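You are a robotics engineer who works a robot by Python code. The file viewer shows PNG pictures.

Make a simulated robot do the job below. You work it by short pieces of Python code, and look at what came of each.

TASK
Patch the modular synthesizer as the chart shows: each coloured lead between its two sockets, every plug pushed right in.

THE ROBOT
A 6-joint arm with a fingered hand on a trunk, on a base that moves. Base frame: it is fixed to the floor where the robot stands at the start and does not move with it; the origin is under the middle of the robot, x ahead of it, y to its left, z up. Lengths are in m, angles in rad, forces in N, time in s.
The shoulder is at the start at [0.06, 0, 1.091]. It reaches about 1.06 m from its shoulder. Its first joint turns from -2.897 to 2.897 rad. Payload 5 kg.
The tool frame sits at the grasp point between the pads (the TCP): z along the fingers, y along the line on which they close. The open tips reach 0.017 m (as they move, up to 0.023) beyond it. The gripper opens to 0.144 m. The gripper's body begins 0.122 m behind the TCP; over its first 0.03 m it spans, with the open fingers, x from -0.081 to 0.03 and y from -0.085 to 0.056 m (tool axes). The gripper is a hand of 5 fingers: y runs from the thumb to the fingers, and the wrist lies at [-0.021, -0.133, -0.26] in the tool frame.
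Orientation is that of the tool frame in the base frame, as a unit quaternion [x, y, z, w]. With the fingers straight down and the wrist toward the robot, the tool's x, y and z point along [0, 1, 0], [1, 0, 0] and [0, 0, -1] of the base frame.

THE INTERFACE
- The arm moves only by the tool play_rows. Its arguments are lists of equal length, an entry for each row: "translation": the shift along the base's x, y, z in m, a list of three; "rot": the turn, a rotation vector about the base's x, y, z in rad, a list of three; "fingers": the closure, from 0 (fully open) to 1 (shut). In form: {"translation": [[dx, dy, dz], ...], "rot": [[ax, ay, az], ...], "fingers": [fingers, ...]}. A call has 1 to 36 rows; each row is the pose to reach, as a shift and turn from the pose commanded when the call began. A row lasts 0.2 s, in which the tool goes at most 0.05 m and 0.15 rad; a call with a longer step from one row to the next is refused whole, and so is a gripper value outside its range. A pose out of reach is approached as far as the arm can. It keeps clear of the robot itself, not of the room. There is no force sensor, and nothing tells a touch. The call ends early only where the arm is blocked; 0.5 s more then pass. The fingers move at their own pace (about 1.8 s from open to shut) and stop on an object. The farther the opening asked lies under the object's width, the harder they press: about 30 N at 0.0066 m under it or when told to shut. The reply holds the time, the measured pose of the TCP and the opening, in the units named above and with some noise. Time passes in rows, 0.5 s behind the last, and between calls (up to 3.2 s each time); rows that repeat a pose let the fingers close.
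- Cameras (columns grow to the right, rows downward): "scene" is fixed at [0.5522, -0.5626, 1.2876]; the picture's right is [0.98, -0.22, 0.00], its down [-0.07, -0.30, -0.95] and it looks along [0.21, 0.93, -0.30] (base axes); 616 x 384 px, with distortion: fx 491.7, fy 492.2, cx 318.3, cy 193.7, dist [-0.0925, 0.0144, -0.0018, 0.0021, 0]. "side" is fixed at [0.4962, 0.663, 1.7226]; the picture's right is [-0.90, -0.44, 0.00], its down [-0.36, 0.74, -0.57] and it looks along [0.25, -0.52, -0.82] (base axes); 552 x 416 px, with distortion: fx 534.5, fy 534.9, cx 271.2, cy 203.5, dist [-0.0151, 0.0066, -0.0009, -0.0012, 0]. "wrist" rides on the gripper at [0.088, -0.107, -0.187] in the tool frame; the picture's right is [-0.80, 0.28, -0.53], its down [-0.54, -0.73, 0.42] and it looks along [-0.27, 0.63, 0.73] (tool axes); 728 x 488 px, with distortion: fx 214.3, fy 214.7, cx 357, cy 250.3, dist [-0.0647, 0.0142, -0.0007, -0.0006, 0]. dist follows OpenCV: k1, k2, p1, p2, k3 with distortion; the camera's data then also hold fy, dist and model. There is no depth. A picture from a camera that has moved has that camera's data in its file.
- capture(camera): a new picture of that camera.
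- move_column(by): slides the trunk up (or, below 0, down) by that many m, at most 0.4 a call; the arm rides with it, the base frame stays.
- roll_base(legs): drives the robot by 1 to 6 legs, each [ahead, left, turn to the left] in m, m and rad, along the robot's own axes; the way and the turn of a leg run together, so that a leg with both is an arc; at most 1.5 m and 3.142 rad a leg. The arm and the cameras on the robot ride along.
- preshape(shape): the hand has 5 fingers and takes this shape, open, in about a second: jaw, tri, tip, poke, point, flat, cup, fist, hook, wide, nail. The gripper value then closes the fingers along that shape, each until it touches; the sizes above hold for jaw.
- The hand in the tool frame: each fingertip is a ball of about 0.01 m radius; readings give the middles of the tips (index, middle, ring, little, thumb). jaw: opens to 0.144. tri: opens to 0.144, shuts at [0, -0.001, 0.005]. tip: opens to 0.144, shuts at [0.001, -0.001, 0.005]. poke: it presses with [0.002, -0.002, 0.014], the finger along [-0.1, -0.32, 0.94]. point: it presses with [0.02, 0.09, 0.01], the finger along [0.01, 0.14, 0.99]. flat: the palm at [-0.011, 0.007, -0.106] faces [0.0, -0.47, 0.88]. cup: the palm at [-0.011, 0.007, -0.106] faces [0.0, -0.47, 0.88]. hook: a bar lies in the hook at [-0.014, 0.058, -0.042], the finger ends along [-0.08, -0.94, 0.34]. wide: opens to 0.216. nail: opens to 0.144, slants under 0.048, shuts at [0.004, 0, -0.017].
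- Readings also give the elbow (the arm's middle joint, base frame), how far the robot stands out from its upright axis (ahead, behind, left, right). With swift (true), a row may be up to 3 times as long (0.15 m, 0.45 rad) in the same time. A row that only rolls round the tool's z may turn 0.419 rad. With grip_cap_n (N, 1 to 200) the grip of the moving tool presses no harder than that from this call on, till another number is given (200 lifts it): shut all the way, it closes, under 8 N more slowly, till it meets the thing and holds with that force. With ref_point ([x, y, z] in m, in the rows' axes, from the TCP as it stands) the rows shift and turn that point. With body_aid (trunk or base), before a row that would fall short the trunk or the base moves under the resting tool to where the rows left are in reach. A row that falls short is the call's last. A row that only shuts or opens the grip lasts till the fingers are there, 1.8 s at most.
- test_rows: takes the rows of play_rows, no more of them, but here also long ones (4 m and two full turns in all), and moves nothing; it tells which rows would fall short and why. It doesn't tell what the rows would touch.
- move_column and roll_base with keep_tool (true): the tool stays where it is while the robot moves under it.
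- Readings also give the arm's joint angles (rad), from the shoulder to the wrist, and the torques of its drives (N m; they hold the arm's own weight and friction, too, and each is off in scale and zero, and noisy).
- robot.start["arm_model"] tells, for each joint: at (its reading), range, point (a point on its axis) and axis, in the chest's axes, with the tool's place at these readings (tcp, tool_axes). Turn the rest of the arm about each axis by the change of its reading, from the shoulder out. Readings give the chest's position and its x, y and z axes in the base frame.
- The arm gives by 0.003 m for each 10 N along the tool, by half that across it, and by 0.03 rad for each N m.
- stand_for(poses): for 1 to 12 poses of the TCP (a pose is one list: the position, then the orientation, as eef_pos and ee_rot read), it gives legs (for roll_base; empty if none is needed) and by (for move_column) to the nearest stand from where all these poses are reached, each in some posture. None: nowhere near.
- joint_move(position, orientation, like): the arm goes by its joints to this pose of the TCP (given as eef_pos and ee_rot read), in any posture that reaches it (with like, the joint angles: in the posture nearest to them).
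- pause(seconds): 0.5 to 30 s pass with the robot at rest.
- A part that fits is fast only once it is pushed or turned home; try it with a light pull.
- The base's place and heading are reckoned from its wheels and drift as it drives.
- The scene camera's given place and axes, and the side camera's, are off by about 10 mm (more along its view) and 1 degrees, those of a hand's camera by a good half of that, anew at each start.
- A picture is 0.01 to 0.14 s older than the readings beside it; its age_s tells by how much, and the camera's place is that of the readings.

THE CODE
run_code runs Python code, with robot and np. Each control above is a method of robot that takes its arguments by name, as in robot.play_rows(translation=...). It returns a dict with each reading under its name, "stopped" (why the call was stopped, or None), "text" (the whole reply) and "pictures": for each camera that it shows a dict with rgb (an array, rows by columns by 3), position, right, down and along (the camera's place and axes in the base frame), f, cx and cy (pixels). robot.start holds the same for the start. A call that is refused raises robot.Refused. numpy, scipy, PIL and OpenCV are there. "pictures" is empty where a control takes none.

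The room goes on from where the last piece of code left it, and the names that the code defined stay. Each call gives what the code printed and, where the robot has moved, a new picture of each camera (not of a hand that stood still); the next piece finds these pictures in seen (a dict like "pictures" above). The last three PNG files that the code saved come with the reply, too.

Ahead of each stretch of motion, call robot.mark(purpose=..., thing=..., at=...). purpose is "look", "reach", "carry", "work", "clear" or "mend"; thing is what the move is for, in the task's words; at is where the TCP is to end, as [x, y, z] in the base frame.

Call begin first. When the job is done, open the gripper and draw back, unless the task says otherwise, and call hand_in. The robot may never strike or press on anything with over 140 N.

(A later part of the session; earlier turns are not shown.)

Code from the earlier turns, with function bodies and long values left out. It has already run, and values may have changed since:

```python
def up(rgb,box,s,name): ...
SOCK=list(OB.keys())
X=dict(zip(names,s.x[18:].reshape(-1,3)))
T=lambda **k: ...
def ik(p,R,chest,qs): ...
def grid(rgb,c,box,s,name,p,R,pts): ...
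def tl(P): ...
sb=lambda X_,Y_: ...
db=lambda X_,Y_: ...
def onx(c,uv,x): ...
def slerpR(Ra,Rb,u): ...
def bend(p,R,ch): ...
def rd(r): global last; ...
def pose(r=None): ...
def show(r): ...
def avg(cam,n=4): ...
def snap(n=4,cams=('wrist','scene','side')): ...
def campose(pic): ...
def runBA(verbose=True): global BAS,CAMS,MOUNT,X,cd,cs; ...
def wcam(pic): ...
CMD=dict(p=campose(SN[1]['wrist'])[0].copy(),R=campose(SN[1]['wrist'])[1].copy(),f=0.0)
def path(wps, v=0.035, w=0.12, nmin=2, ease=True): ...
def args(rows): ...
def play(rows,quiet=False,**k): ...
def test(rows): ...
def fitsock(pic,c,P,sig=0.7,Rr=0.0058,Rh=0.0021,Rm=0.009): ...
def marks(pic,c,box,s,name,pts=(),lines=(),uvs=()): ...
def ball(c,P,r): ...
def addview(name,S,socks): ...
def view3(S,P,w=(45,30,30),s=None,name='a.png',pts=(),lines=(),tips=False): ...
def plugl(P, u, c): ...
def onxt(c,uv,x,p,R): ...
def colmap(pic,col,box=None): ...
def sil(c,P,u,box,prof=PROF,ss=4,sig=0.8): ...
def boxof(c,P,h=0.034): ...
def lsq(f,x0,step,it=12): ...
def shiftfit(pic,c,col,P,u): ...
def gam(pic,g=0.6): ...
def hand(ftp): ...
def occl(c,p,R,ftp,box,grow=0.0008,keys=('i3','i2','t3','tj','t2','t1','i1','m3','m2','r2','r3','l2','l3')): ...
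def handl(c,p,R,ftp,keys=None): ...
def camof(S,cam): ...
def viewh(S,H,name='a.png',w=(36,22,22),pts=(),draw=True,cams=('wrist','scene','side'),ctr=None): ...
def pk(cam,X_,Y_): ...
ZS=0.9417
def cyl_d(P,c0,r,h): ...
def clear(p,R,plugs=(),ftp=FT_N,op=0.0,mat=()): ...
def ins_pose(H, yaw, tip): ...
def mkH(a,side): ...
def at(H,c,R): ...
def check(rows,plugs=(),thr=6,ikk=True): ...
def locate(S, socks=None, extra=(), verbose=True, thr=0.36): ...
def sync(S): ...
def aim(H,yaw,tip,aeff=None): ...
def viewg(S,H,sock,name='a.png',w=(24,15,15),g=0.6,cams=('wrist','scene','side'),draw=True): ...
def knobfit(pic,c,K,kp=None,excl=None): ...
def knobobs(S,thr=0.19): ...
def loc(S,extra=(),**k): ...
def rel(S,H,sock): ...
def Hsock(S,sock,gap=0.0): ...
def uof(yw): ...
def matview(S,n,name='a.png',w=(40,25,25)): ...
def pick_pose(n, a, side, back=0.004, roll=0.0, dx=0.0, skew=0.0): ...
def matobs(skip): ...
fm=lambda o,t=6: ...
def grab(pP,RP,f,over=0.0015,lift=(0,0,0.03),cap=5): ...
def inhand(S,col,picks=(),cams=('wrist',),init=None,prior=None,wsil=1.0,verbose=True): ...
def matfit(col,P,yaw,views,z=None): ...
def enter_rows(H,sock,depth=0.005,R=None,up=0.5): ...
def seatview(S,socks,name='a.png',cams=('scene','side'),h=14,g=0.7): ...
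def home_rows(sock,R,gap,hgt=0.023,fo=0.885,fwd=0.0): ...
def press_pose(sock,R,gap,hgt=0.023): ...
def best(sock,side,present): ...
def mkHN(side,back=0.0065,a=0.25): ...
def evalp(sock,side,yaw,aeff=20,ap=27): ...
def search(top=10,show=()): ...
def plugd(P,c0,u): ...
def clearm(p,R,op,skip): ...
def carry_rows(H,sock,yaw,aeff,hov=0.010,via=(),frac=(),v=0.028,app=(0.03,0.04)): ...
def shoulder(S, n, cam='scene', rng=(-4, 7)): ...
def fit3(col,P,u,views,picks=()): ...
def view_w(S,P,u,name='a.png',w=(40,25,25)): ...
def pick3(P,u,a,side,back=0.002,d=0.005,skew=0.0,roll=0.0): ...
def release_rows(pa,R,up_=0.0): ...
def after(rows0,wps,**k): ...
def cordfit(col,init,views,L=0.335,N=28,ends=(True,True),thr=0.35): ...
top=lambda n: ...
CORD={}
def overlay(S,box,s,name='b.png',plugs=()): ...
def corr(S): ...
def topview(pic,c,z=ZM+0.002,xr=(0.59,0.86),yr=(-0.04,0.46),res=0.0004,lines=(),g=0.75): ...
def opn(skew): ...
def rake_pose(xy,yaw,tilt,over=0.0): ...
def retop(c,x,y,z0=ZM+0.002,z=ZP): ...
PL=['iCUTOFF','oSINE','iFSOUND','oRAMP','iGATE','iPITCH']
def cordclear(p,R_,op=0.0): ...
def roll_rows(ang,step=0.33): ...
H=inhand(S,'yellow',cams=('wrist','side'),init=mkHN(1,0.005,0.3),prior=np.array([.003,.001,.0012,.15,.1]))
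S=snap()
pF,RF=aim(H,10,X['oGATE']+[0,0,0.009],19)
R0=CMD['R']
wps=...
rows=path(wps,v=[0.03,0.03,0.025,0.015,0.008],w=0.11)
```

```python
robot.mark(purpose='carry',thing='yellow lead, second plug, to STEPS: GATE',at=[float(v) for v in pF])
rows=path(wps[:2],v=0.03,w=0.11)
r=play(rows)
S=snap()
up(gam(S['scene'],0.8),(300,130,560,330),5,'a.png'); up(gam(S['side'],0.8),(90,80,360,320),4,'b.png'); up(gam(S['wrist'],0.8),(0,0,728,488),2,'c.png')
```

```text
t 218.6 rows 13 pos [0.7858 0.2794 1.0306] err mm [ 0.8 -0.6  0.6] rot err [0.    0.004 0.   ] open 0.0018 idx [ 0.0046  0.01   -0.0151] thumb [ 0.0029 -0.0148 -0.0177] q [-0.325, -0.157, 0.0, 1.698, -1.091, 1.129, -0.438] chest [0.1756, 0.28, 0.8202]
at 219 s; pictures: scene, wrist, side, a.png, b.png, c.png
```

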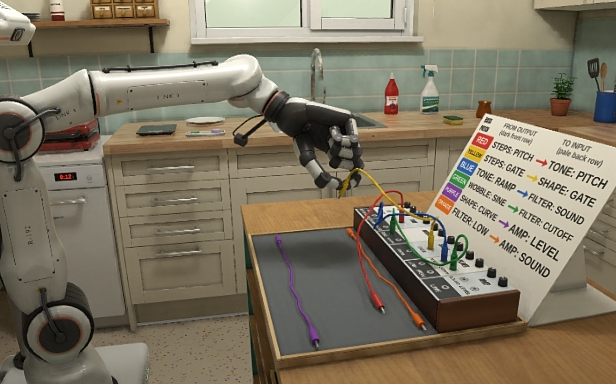

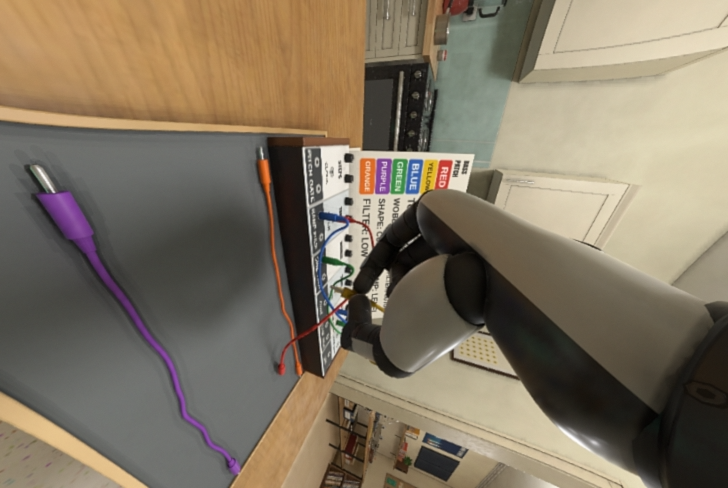

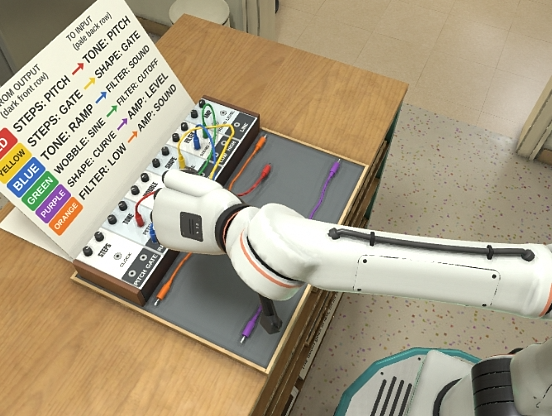

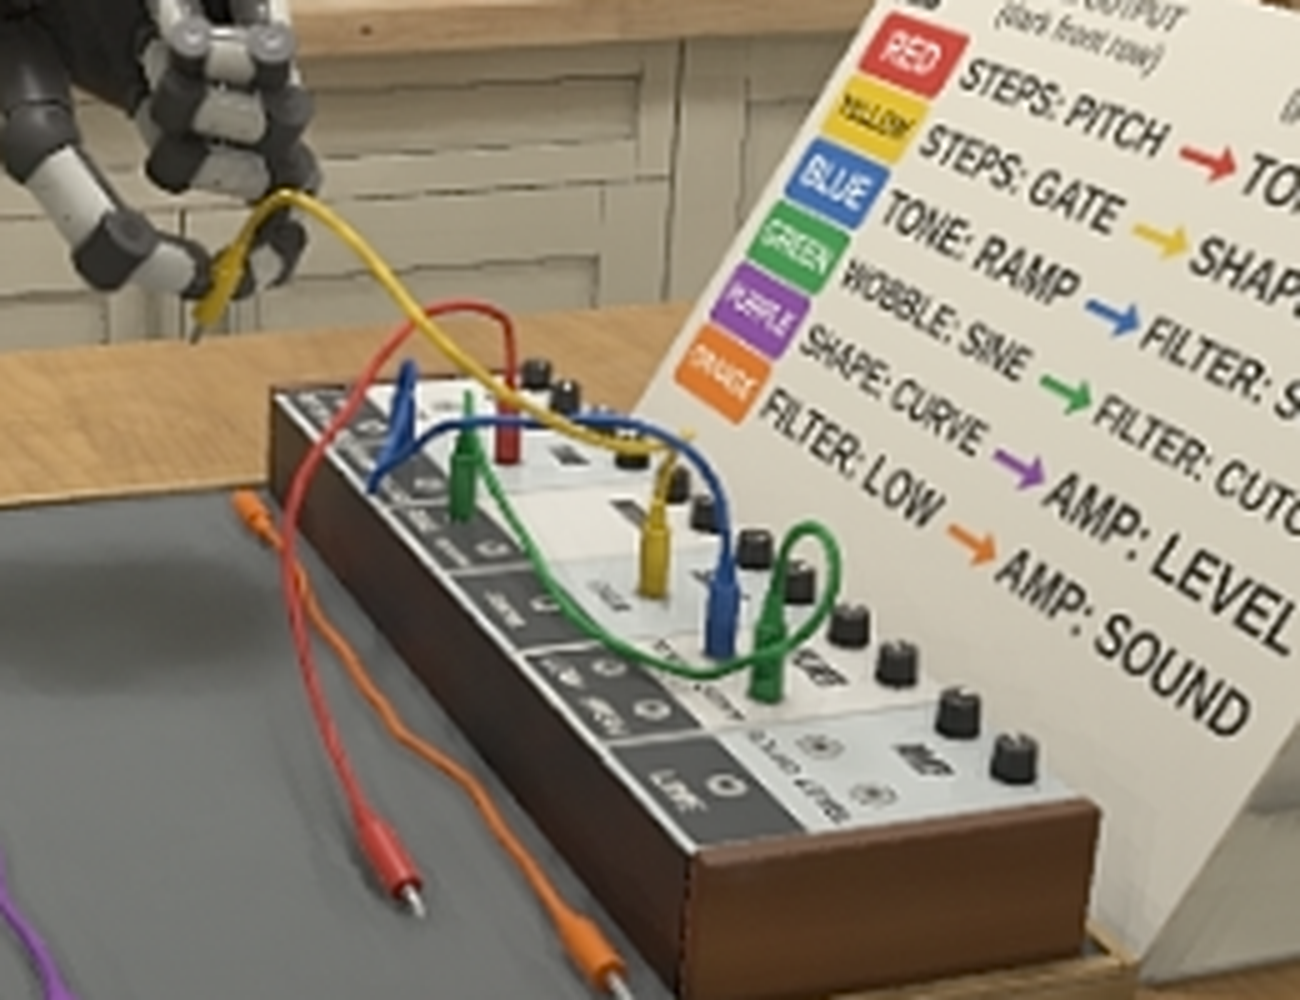

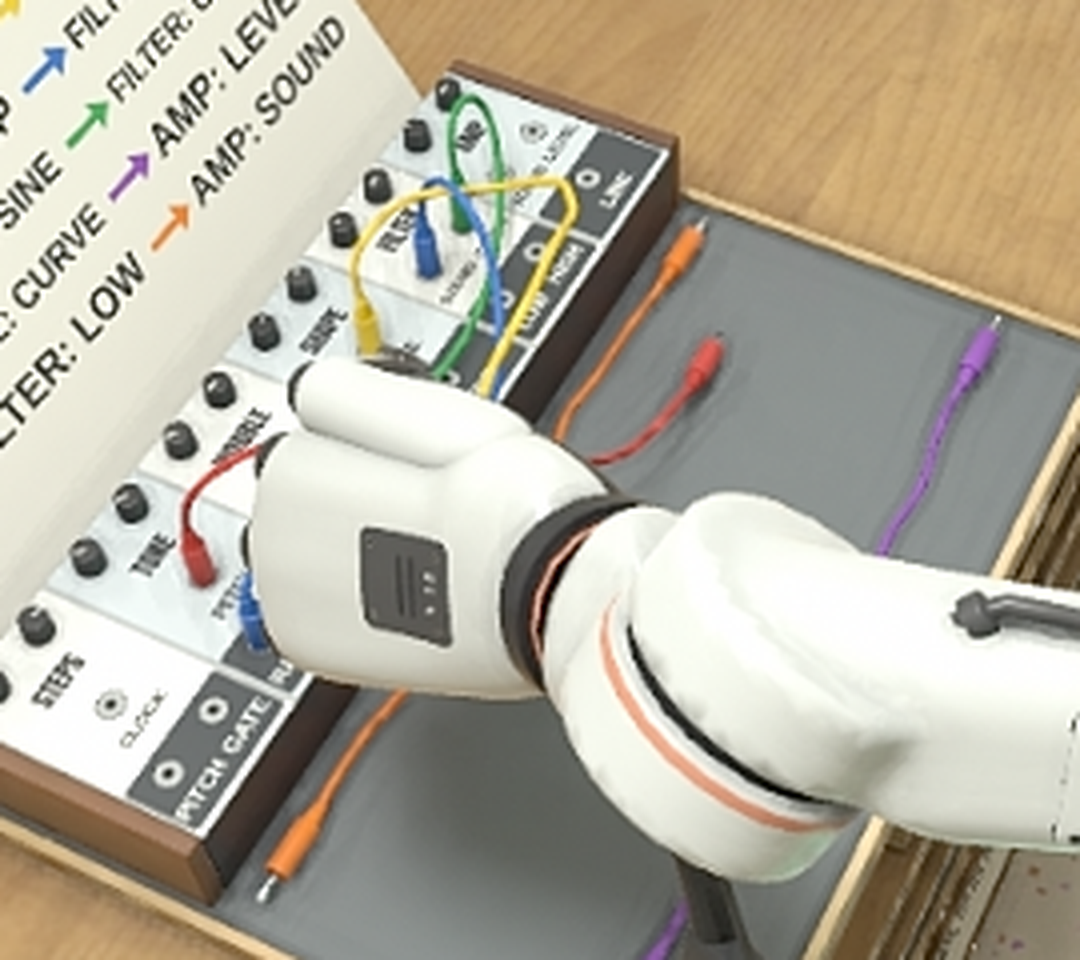

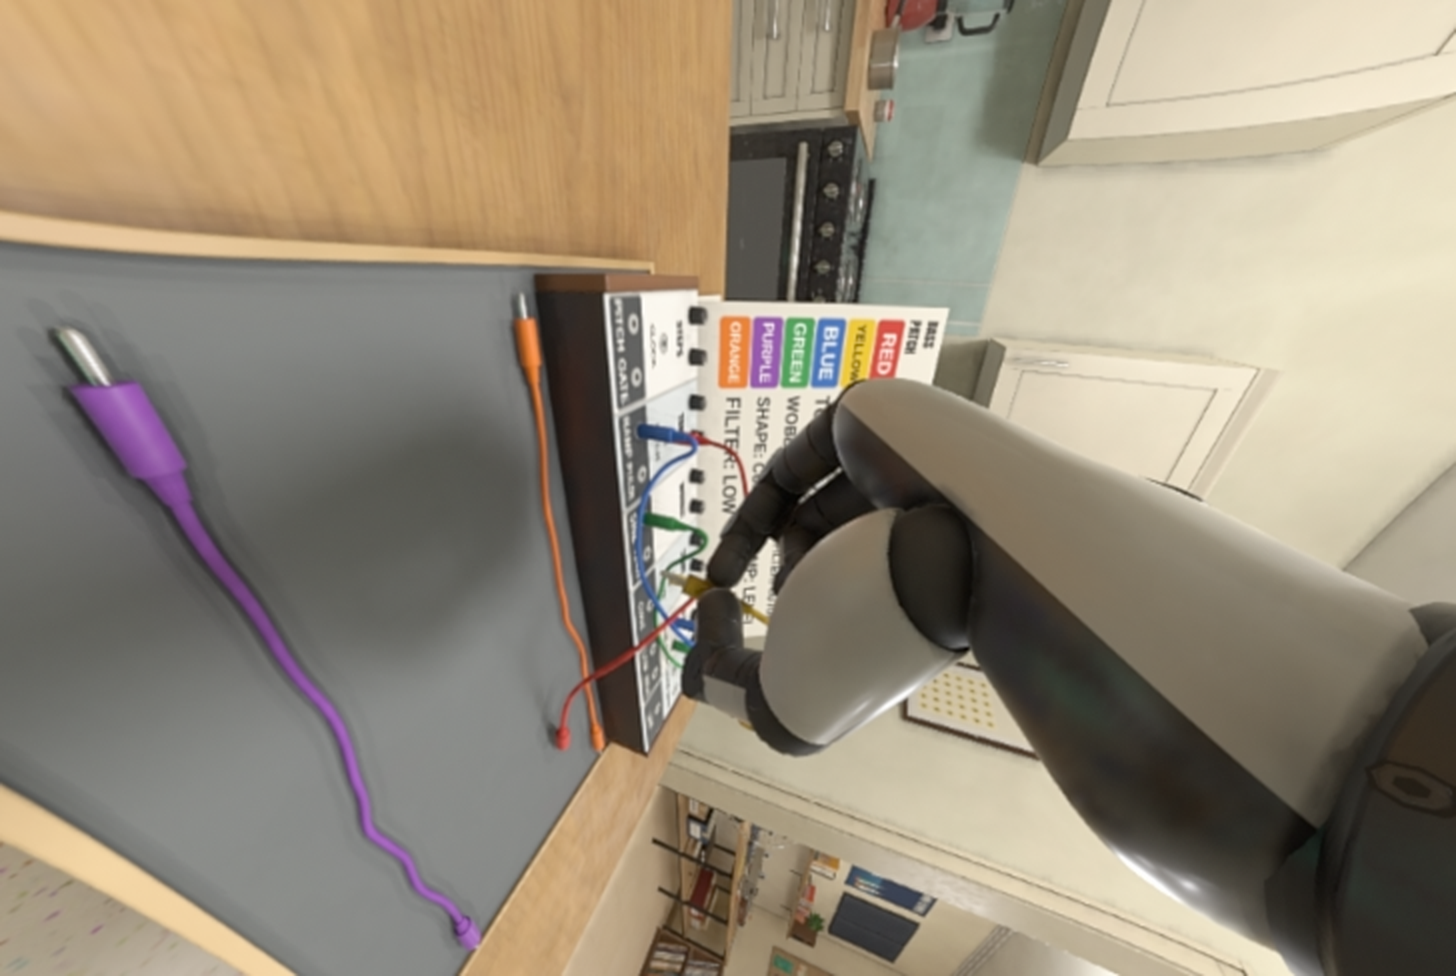

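```python
print({k:np.linalg.norm(np.diff(v,axis=0),axis=1).sum().round(3) for k,v in CORD.items()})
R1=CMD['R']
rows=path([(pF+[-0.035,-0.003,0.036],slerpR(R1,RF,0.8),1.0),(pF+[-0.004,0.001,0.014],RF,1.0),(pF,RF,1.0)],v=[0.018,0.015,0.008],w=0.1)
check(rows,PL,thr=10)
r=play(rows)
S=snap(6)
up(gam(S['scene'],0.8),(300,130,560,330),5,'b.png'); up(gam(S['side'],0.8),(90,80,360,320),4,'c.png')
locate(S,socks=[n for n in SOCK if n not in PL and n!='oGATE'],extra=knobobs(S,0.3))
viewg(S,H,'oGATE'); rel(S,H,'oGATE')
```

```text
{'blue': np.float64(0.317), 'green': np.float64(0.309), 'red': np.float64(0.324), 'yellow': np.float64(0.324)}
rows 12 near {}
q end [-0.56  0.29  1.55 -1.84  1.45  0.04  0.  ] min|q6| 1.14 max step [0.06 0.06 0.03 0.13 0.06 0.08] ikerr 0.0
t 221.6 rows 12 pos [0.8746 0.3573 0.9782] err mm [ 0.2  0.8 -1.2] rot err [0.005 0.007 0.001] open 0.0013 idx [ 0.0054  0.0086 -0.0148] thumb [ 0.0029 -0.0148 -0.0177] q [-0.555, 0.283, 0.0, 1.552, -1.827, 1.454, 0.031] chest [0.1756, 0.2797, 0.8191]
locate [ 0.3  0.1  1.  -0.2 -1.6  0.8] {'k1': [0.1, 0.1], 'k2': [-0.3, -0.0], 'k3': [0.3, -0.1]}
tip-socket [-1.08  1.94  8.13] lean deg [-1.5  7.3] hand-cmd [-0.9  1.7 -1. ]
at 222 s; pictures: scene, wrist, side, b.png, c.png, a.png
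```

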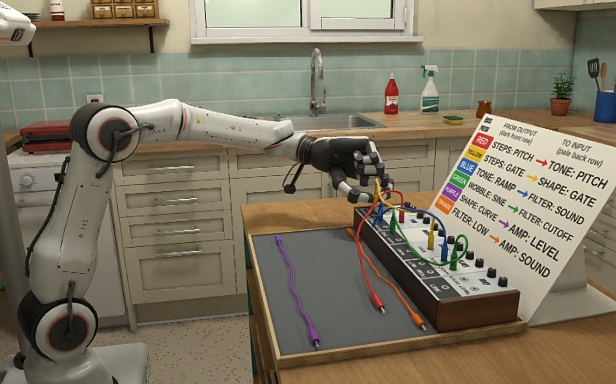

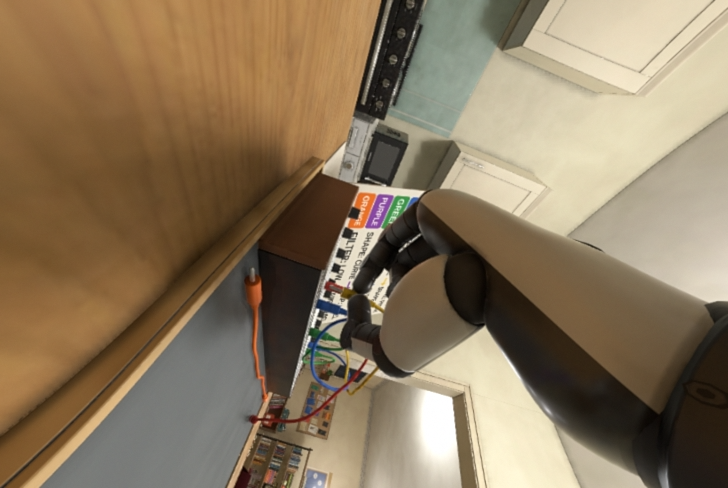

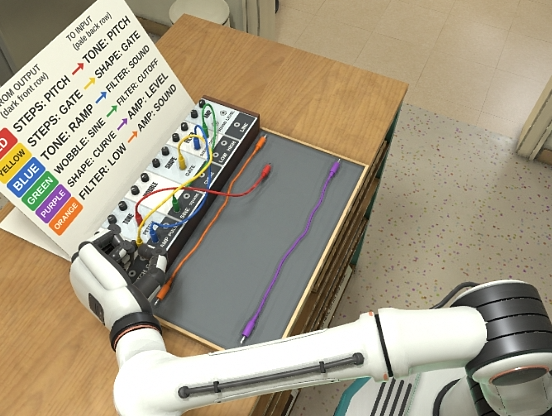

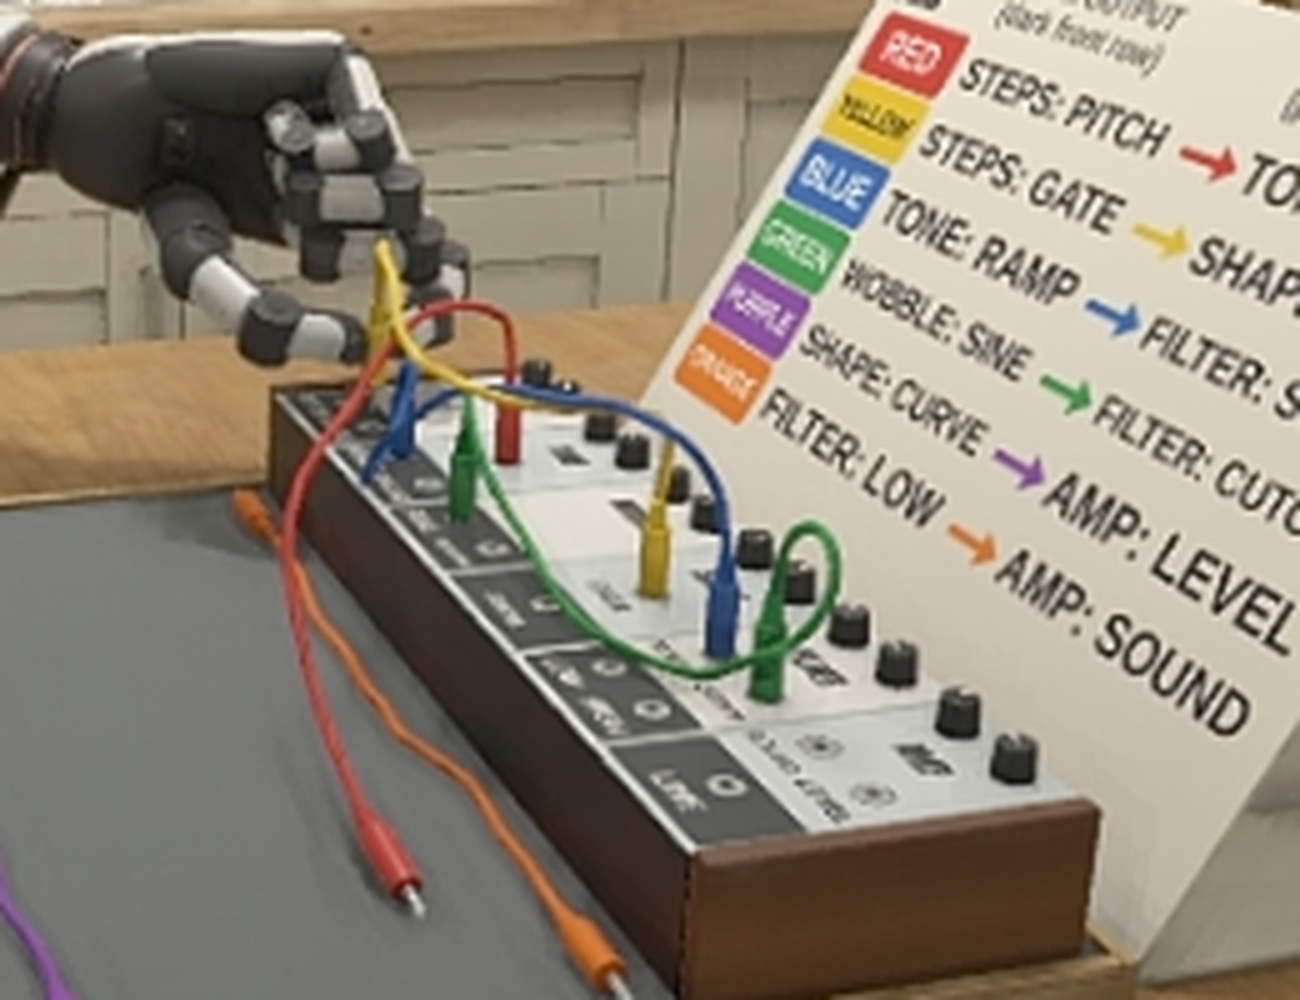

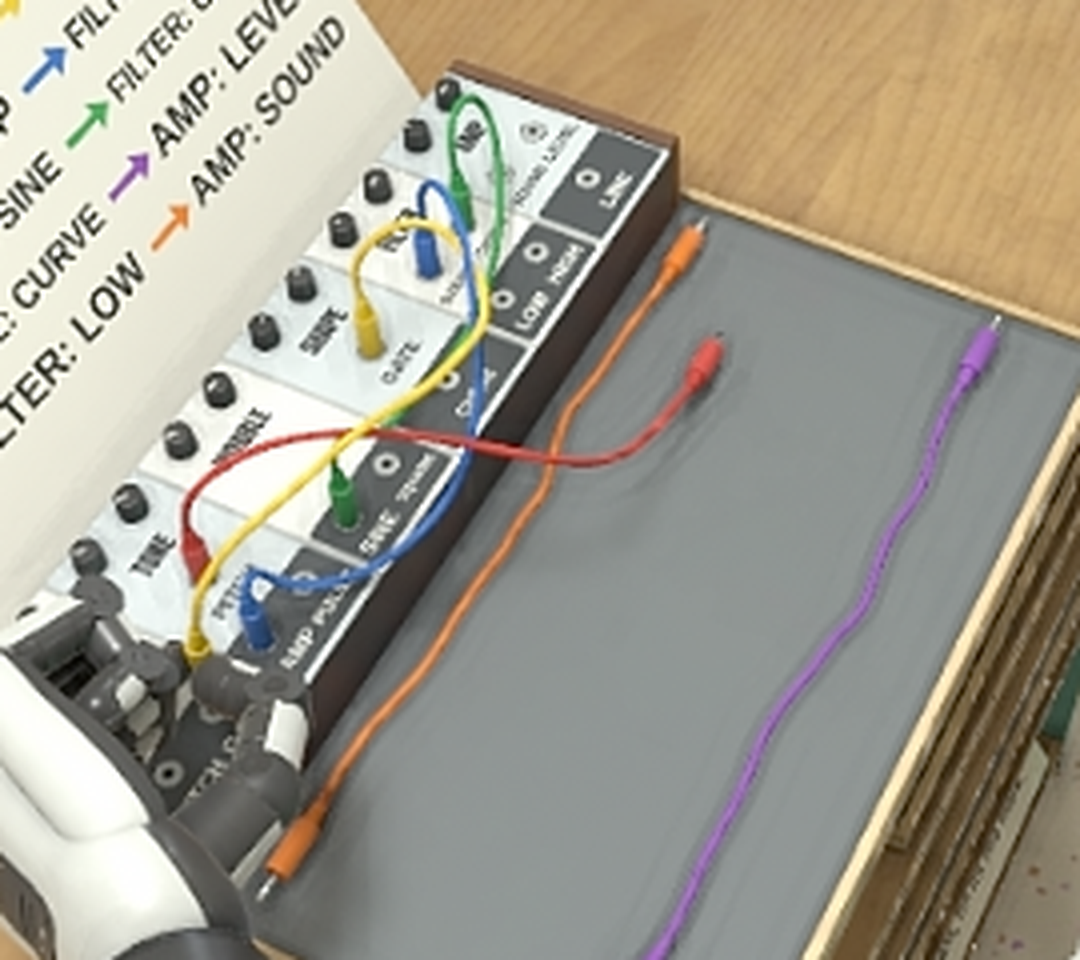

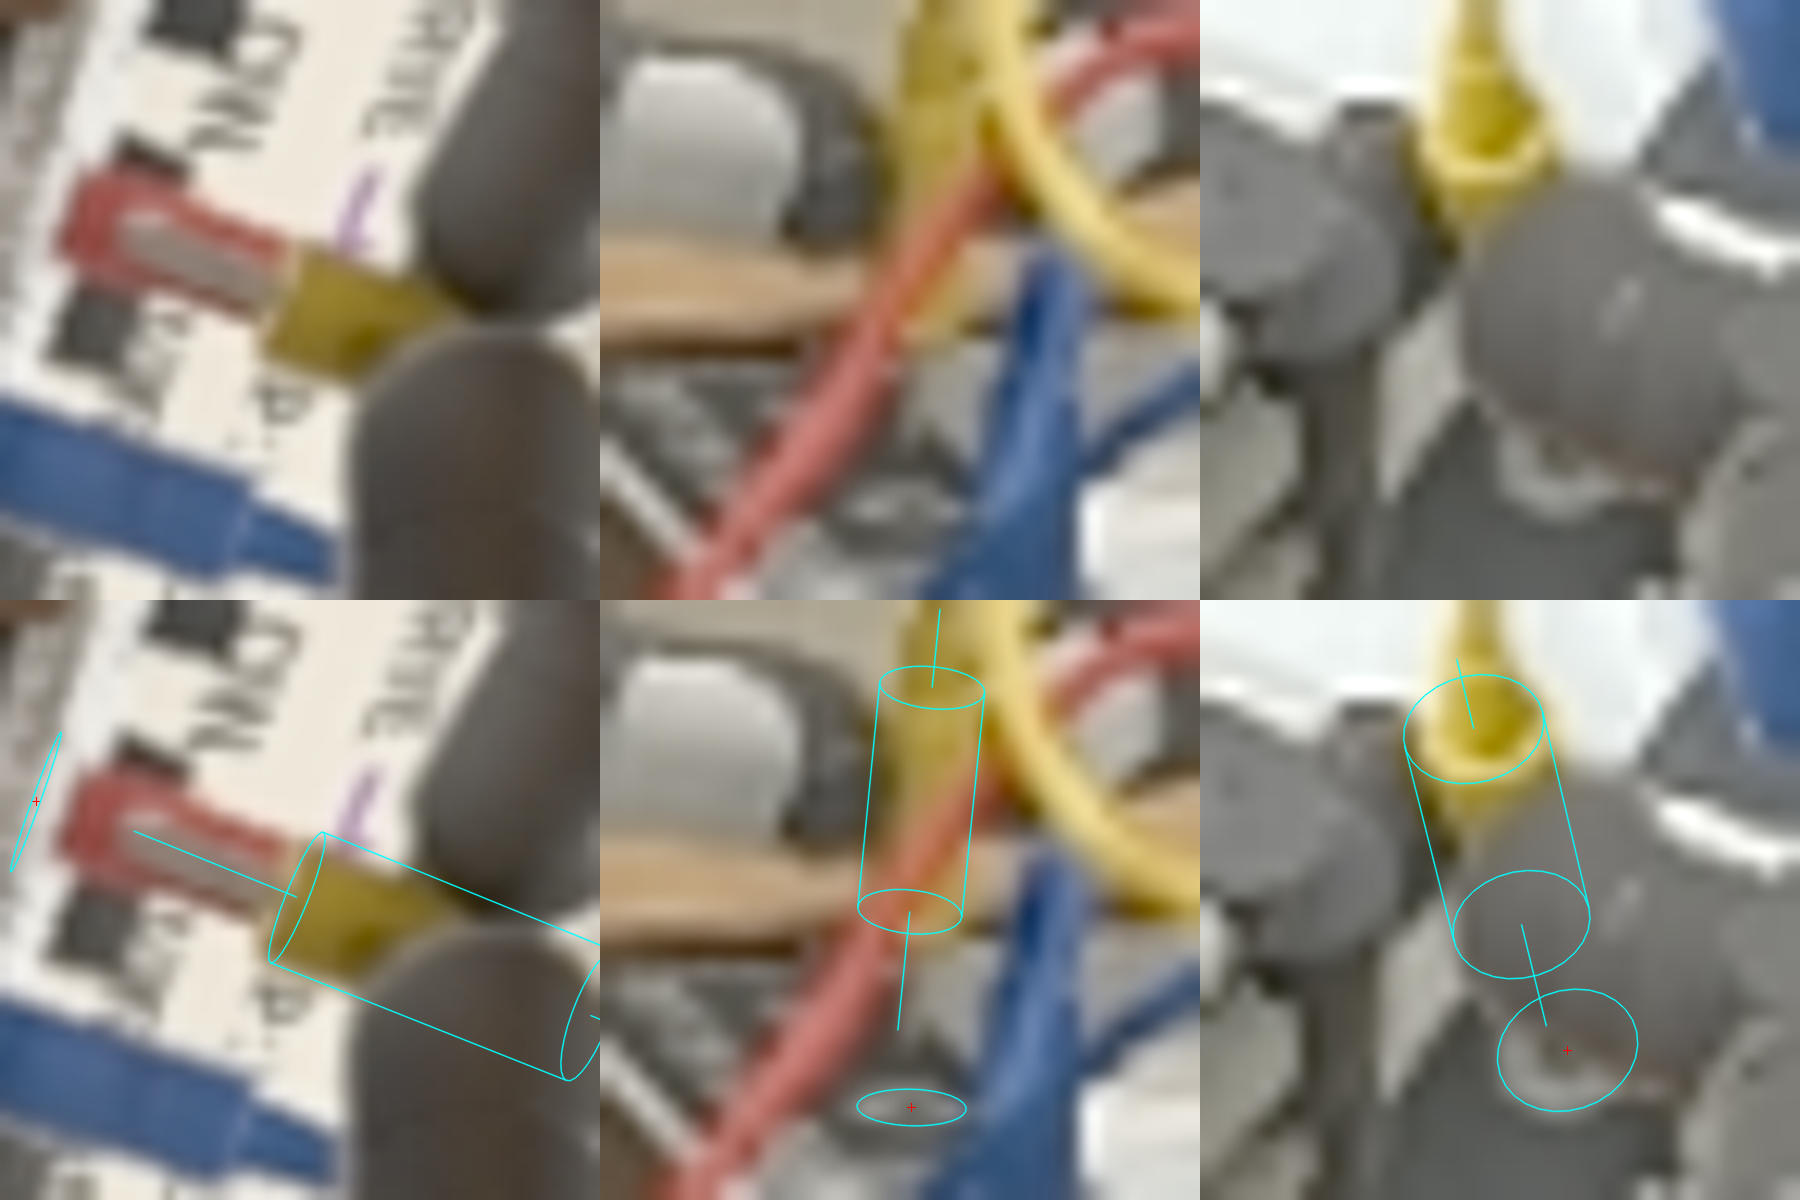

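```python
picks=[('wrist',0.027,pk('wrist',120,229),0.3),('wrist',0.013,pk('wrist',288,301),0.4),('side',-0.013,pk('side',1487,128),0.5),('scene',0.013,pk('scene',916,312),0.6),('scene',-0.012,pk('scene',945,95),0.6)]
H2=inhand(S,'yellow',picks,init=H,prior=np.array([.003,.001,.0015,.15,.1]))
rel(S,H2,'oGATE'); viewg(S,H2,'oGATE'); print(corr(S)*1e3)
H3=inhand(S,'yellow',picks[:2],init=H,prior=np.array([.003,.001,.0015,.15,.1])); rel(S,H3,'oGATE')
overlay(S,(290,190,400,350),8,'b.png',plugs=PL)
```

```text
centre [ 5.1 -2.3 -7.2] a 12.6 b -1.5 tip [31.4 -3.  -1.3] pick res [[0.4, 0.2], [-0.2, 0.0], [0.1, -0.4], [0.1, 0.5], [-0.7, 0.5]]
tip-socket [-0.22  0.3   7.47] lean deg [0.3 7. ] hand-cmd [-0.9  1.7 -1. ]
[0.2947 0.1065 1.0181]
centre [ 4.9 -2.1 -6.8] a 13.2 b -1.1 tip [31.2 -2.6 -0.6] pick res [[0.3, 0.2], [-0.3, -0.0]]
tip-socket [ 0.26 -0.33  7.42] lean deg [0.8 6.4] hand-cmd [-0.9  1.7 -1. ]
at 222 s; pictures: a.png, b.png
```

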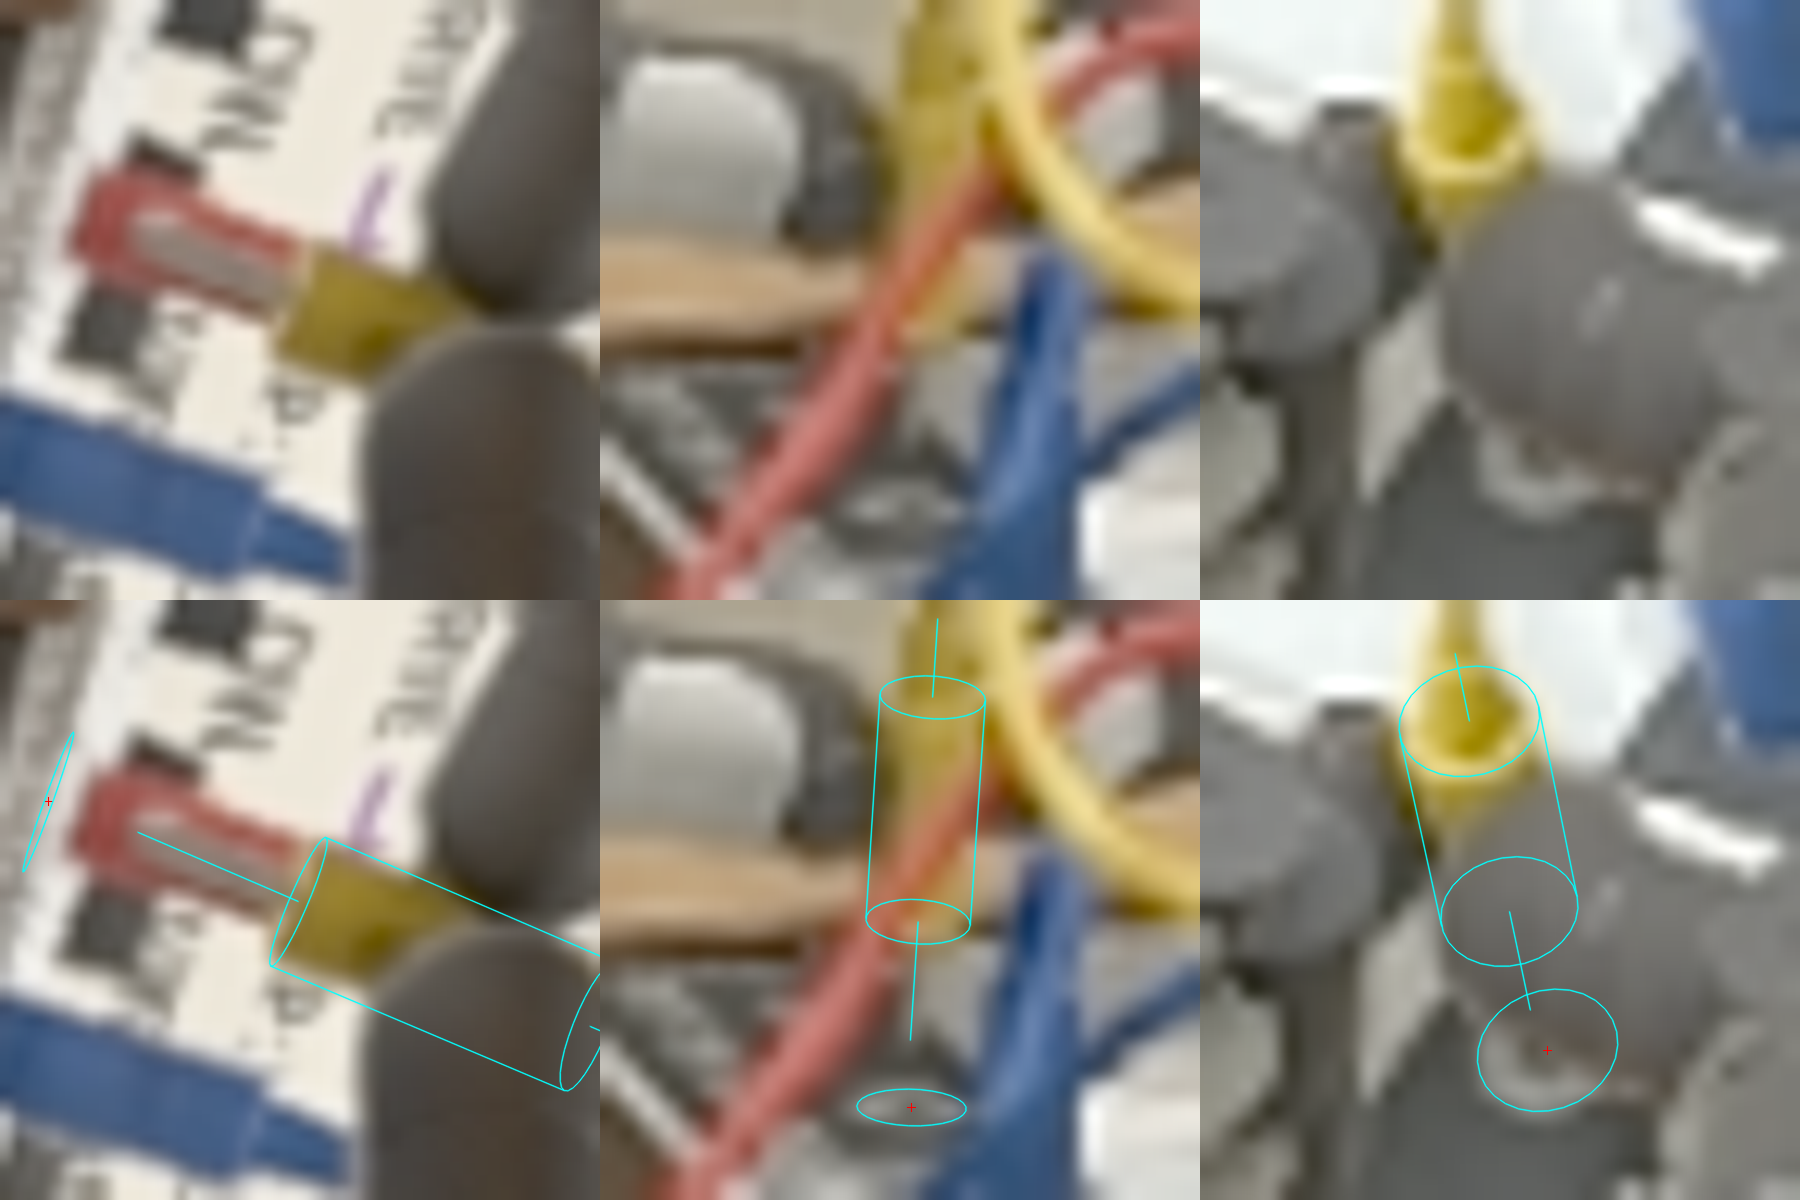

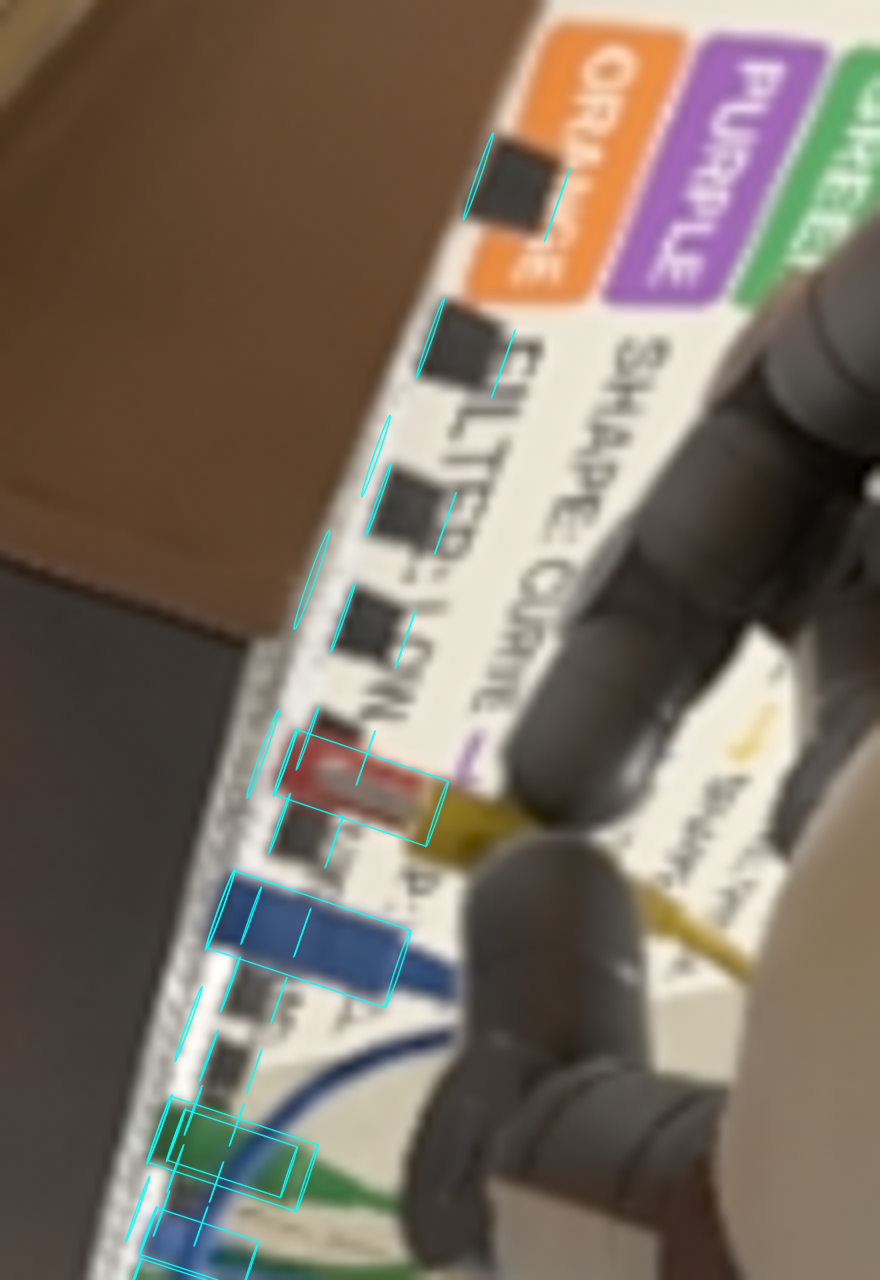

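```python
H=H2; s='oGATE'
COR=corr(S); sync(S); R=CMD['R'].copy()
rows,upr=enter_rows(H,s); rows+=[(upr-[0,0,0.0075],R,1)]
print([((p-CMD['p'])*1e3).round(1).tolist() for p,_,_ in rows]); check(rows+[(upr-[0,0,0.016],R,1)],PL,thr=8)
robot.mark(purpose='work',thing='yellow plug into STEPS: GATE',at=[float(v) for v in upr-[0,0,0.014]])
T0=np.array(S['r']['joint torques'])
r=play(rows); print(np.array(r['joint torques'])-T0)
S=snap(6); locate(S,socks=['oLINE'] if 'oLINE' in X else [SOCK[0]],extra=knobobs(S,0.3)); rel(S,H,s); viewg(S,H,s)
```

```text
[[0.2, -0.3, -3.5], [0.2, -0.3, -6.0], [0.2, -0.3, -8.0], [0.2, -0.3, -10.0], [0.3, 1.3, -12.5], [0.3, 3.0, -15.0]]
rows 7 near {'case': (5.2, 't3', 6)}
q end [-0.57  0.31  1.58 -1.84  1.45  0.09  0.  ] min|q6| 1.45 max step [0.   0.01 0.01 0.01 0.   0.02] ikerr 0.0
t 223.3 rows 6 pos [0.8745 0.3604 0.9644] err mm [ 0.7 -0.8  1. ] rot err [ 0.001  0.001 -0.001] open 0.0012 idx [ 0.0054  0.0086 -0.0148] thumb [ 0.0016 -0.0144 -0.0178] q [-0.559, 0.295, 0.0, 1.571, -1.834, 1.45, 0.066] chest [0.1754, 0.2797, 0.8191]
[-0.93  2.61  0.01  1.7   0.63  0.09  0.06]
locate [0. 0. 0. 0. 0. 0.] {}
tip-socket [ 1.46  2.97 -5.67] lean deg [0.2 7.1] hand-cmd [ 1.3 -0.4  1.8]
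at 223 s; pictures: scene, wrist, side, a.png
```

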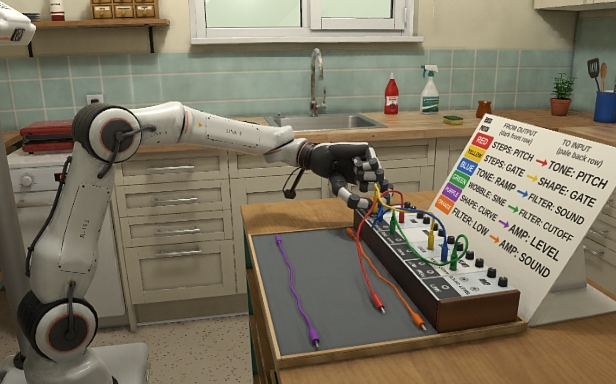

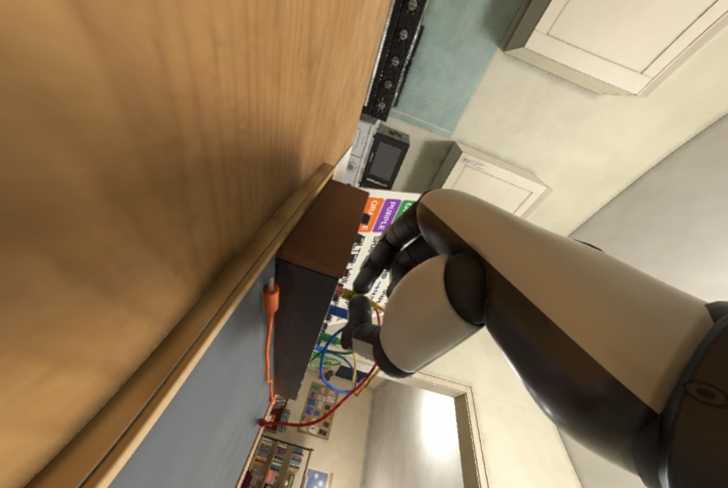

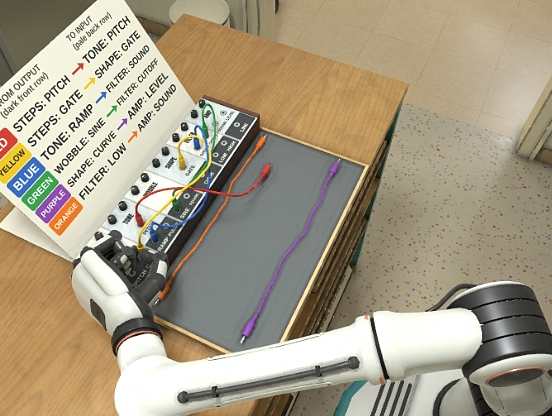

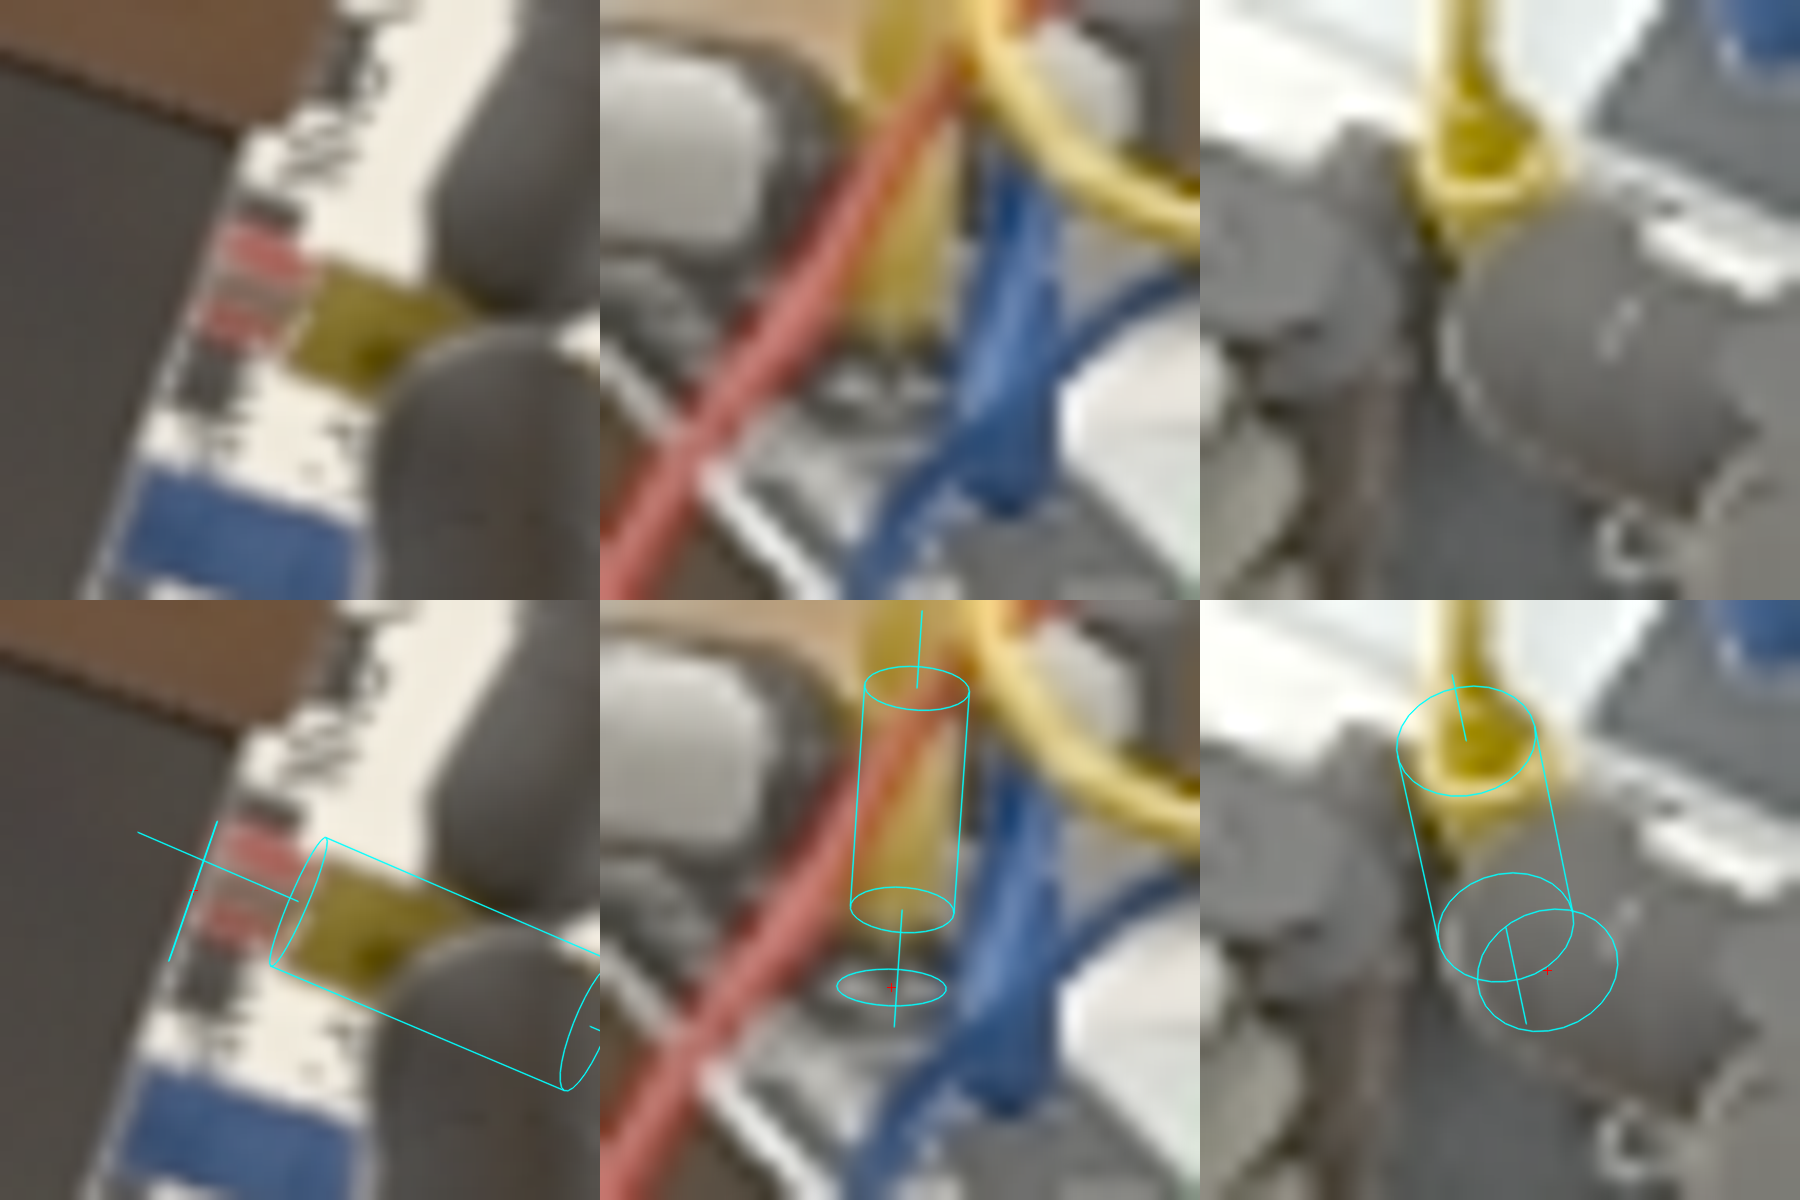

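```python
rows=[(upr-[0,0,d*1e-3],R,1) for d in (10,14,18,21.5,24)]
r=play(rows,grip_cap_n=21); print(np.array(r['joint torques'])-T0)
S=snap(6); rel(S,H,s); viewg(S,Hsock(S,s),s); print(shoulder(S,s))
```

```text
t 224.8 rows 5 pos [0.8745 0.3603 0.9547] err mm [ 0.7 -0.9  7.8] rot err [ 0.    -0.01   0.006] open 0.0003 idx [ 0.0061  0.0096 -0.0151] thumb [ 0.0007 -0.0131 -0.018 ] q [-0.56, 0.3, 0.0, 1.597, -1.852, 1.442, 0.11] chest [0.1759, 0.2806, 0.82]
[-0.09  9.7  -0.28  6.81  3.21  0.79  0.41]
tip-socket [ -0.16   2.45 -17.04] lean deg [0.8 6.9] hand-cmd [-0.5 -0.8  7. ]
(-4.0, 2.1)
at 225 s; pictures: scene, wrist, side, a.png
```

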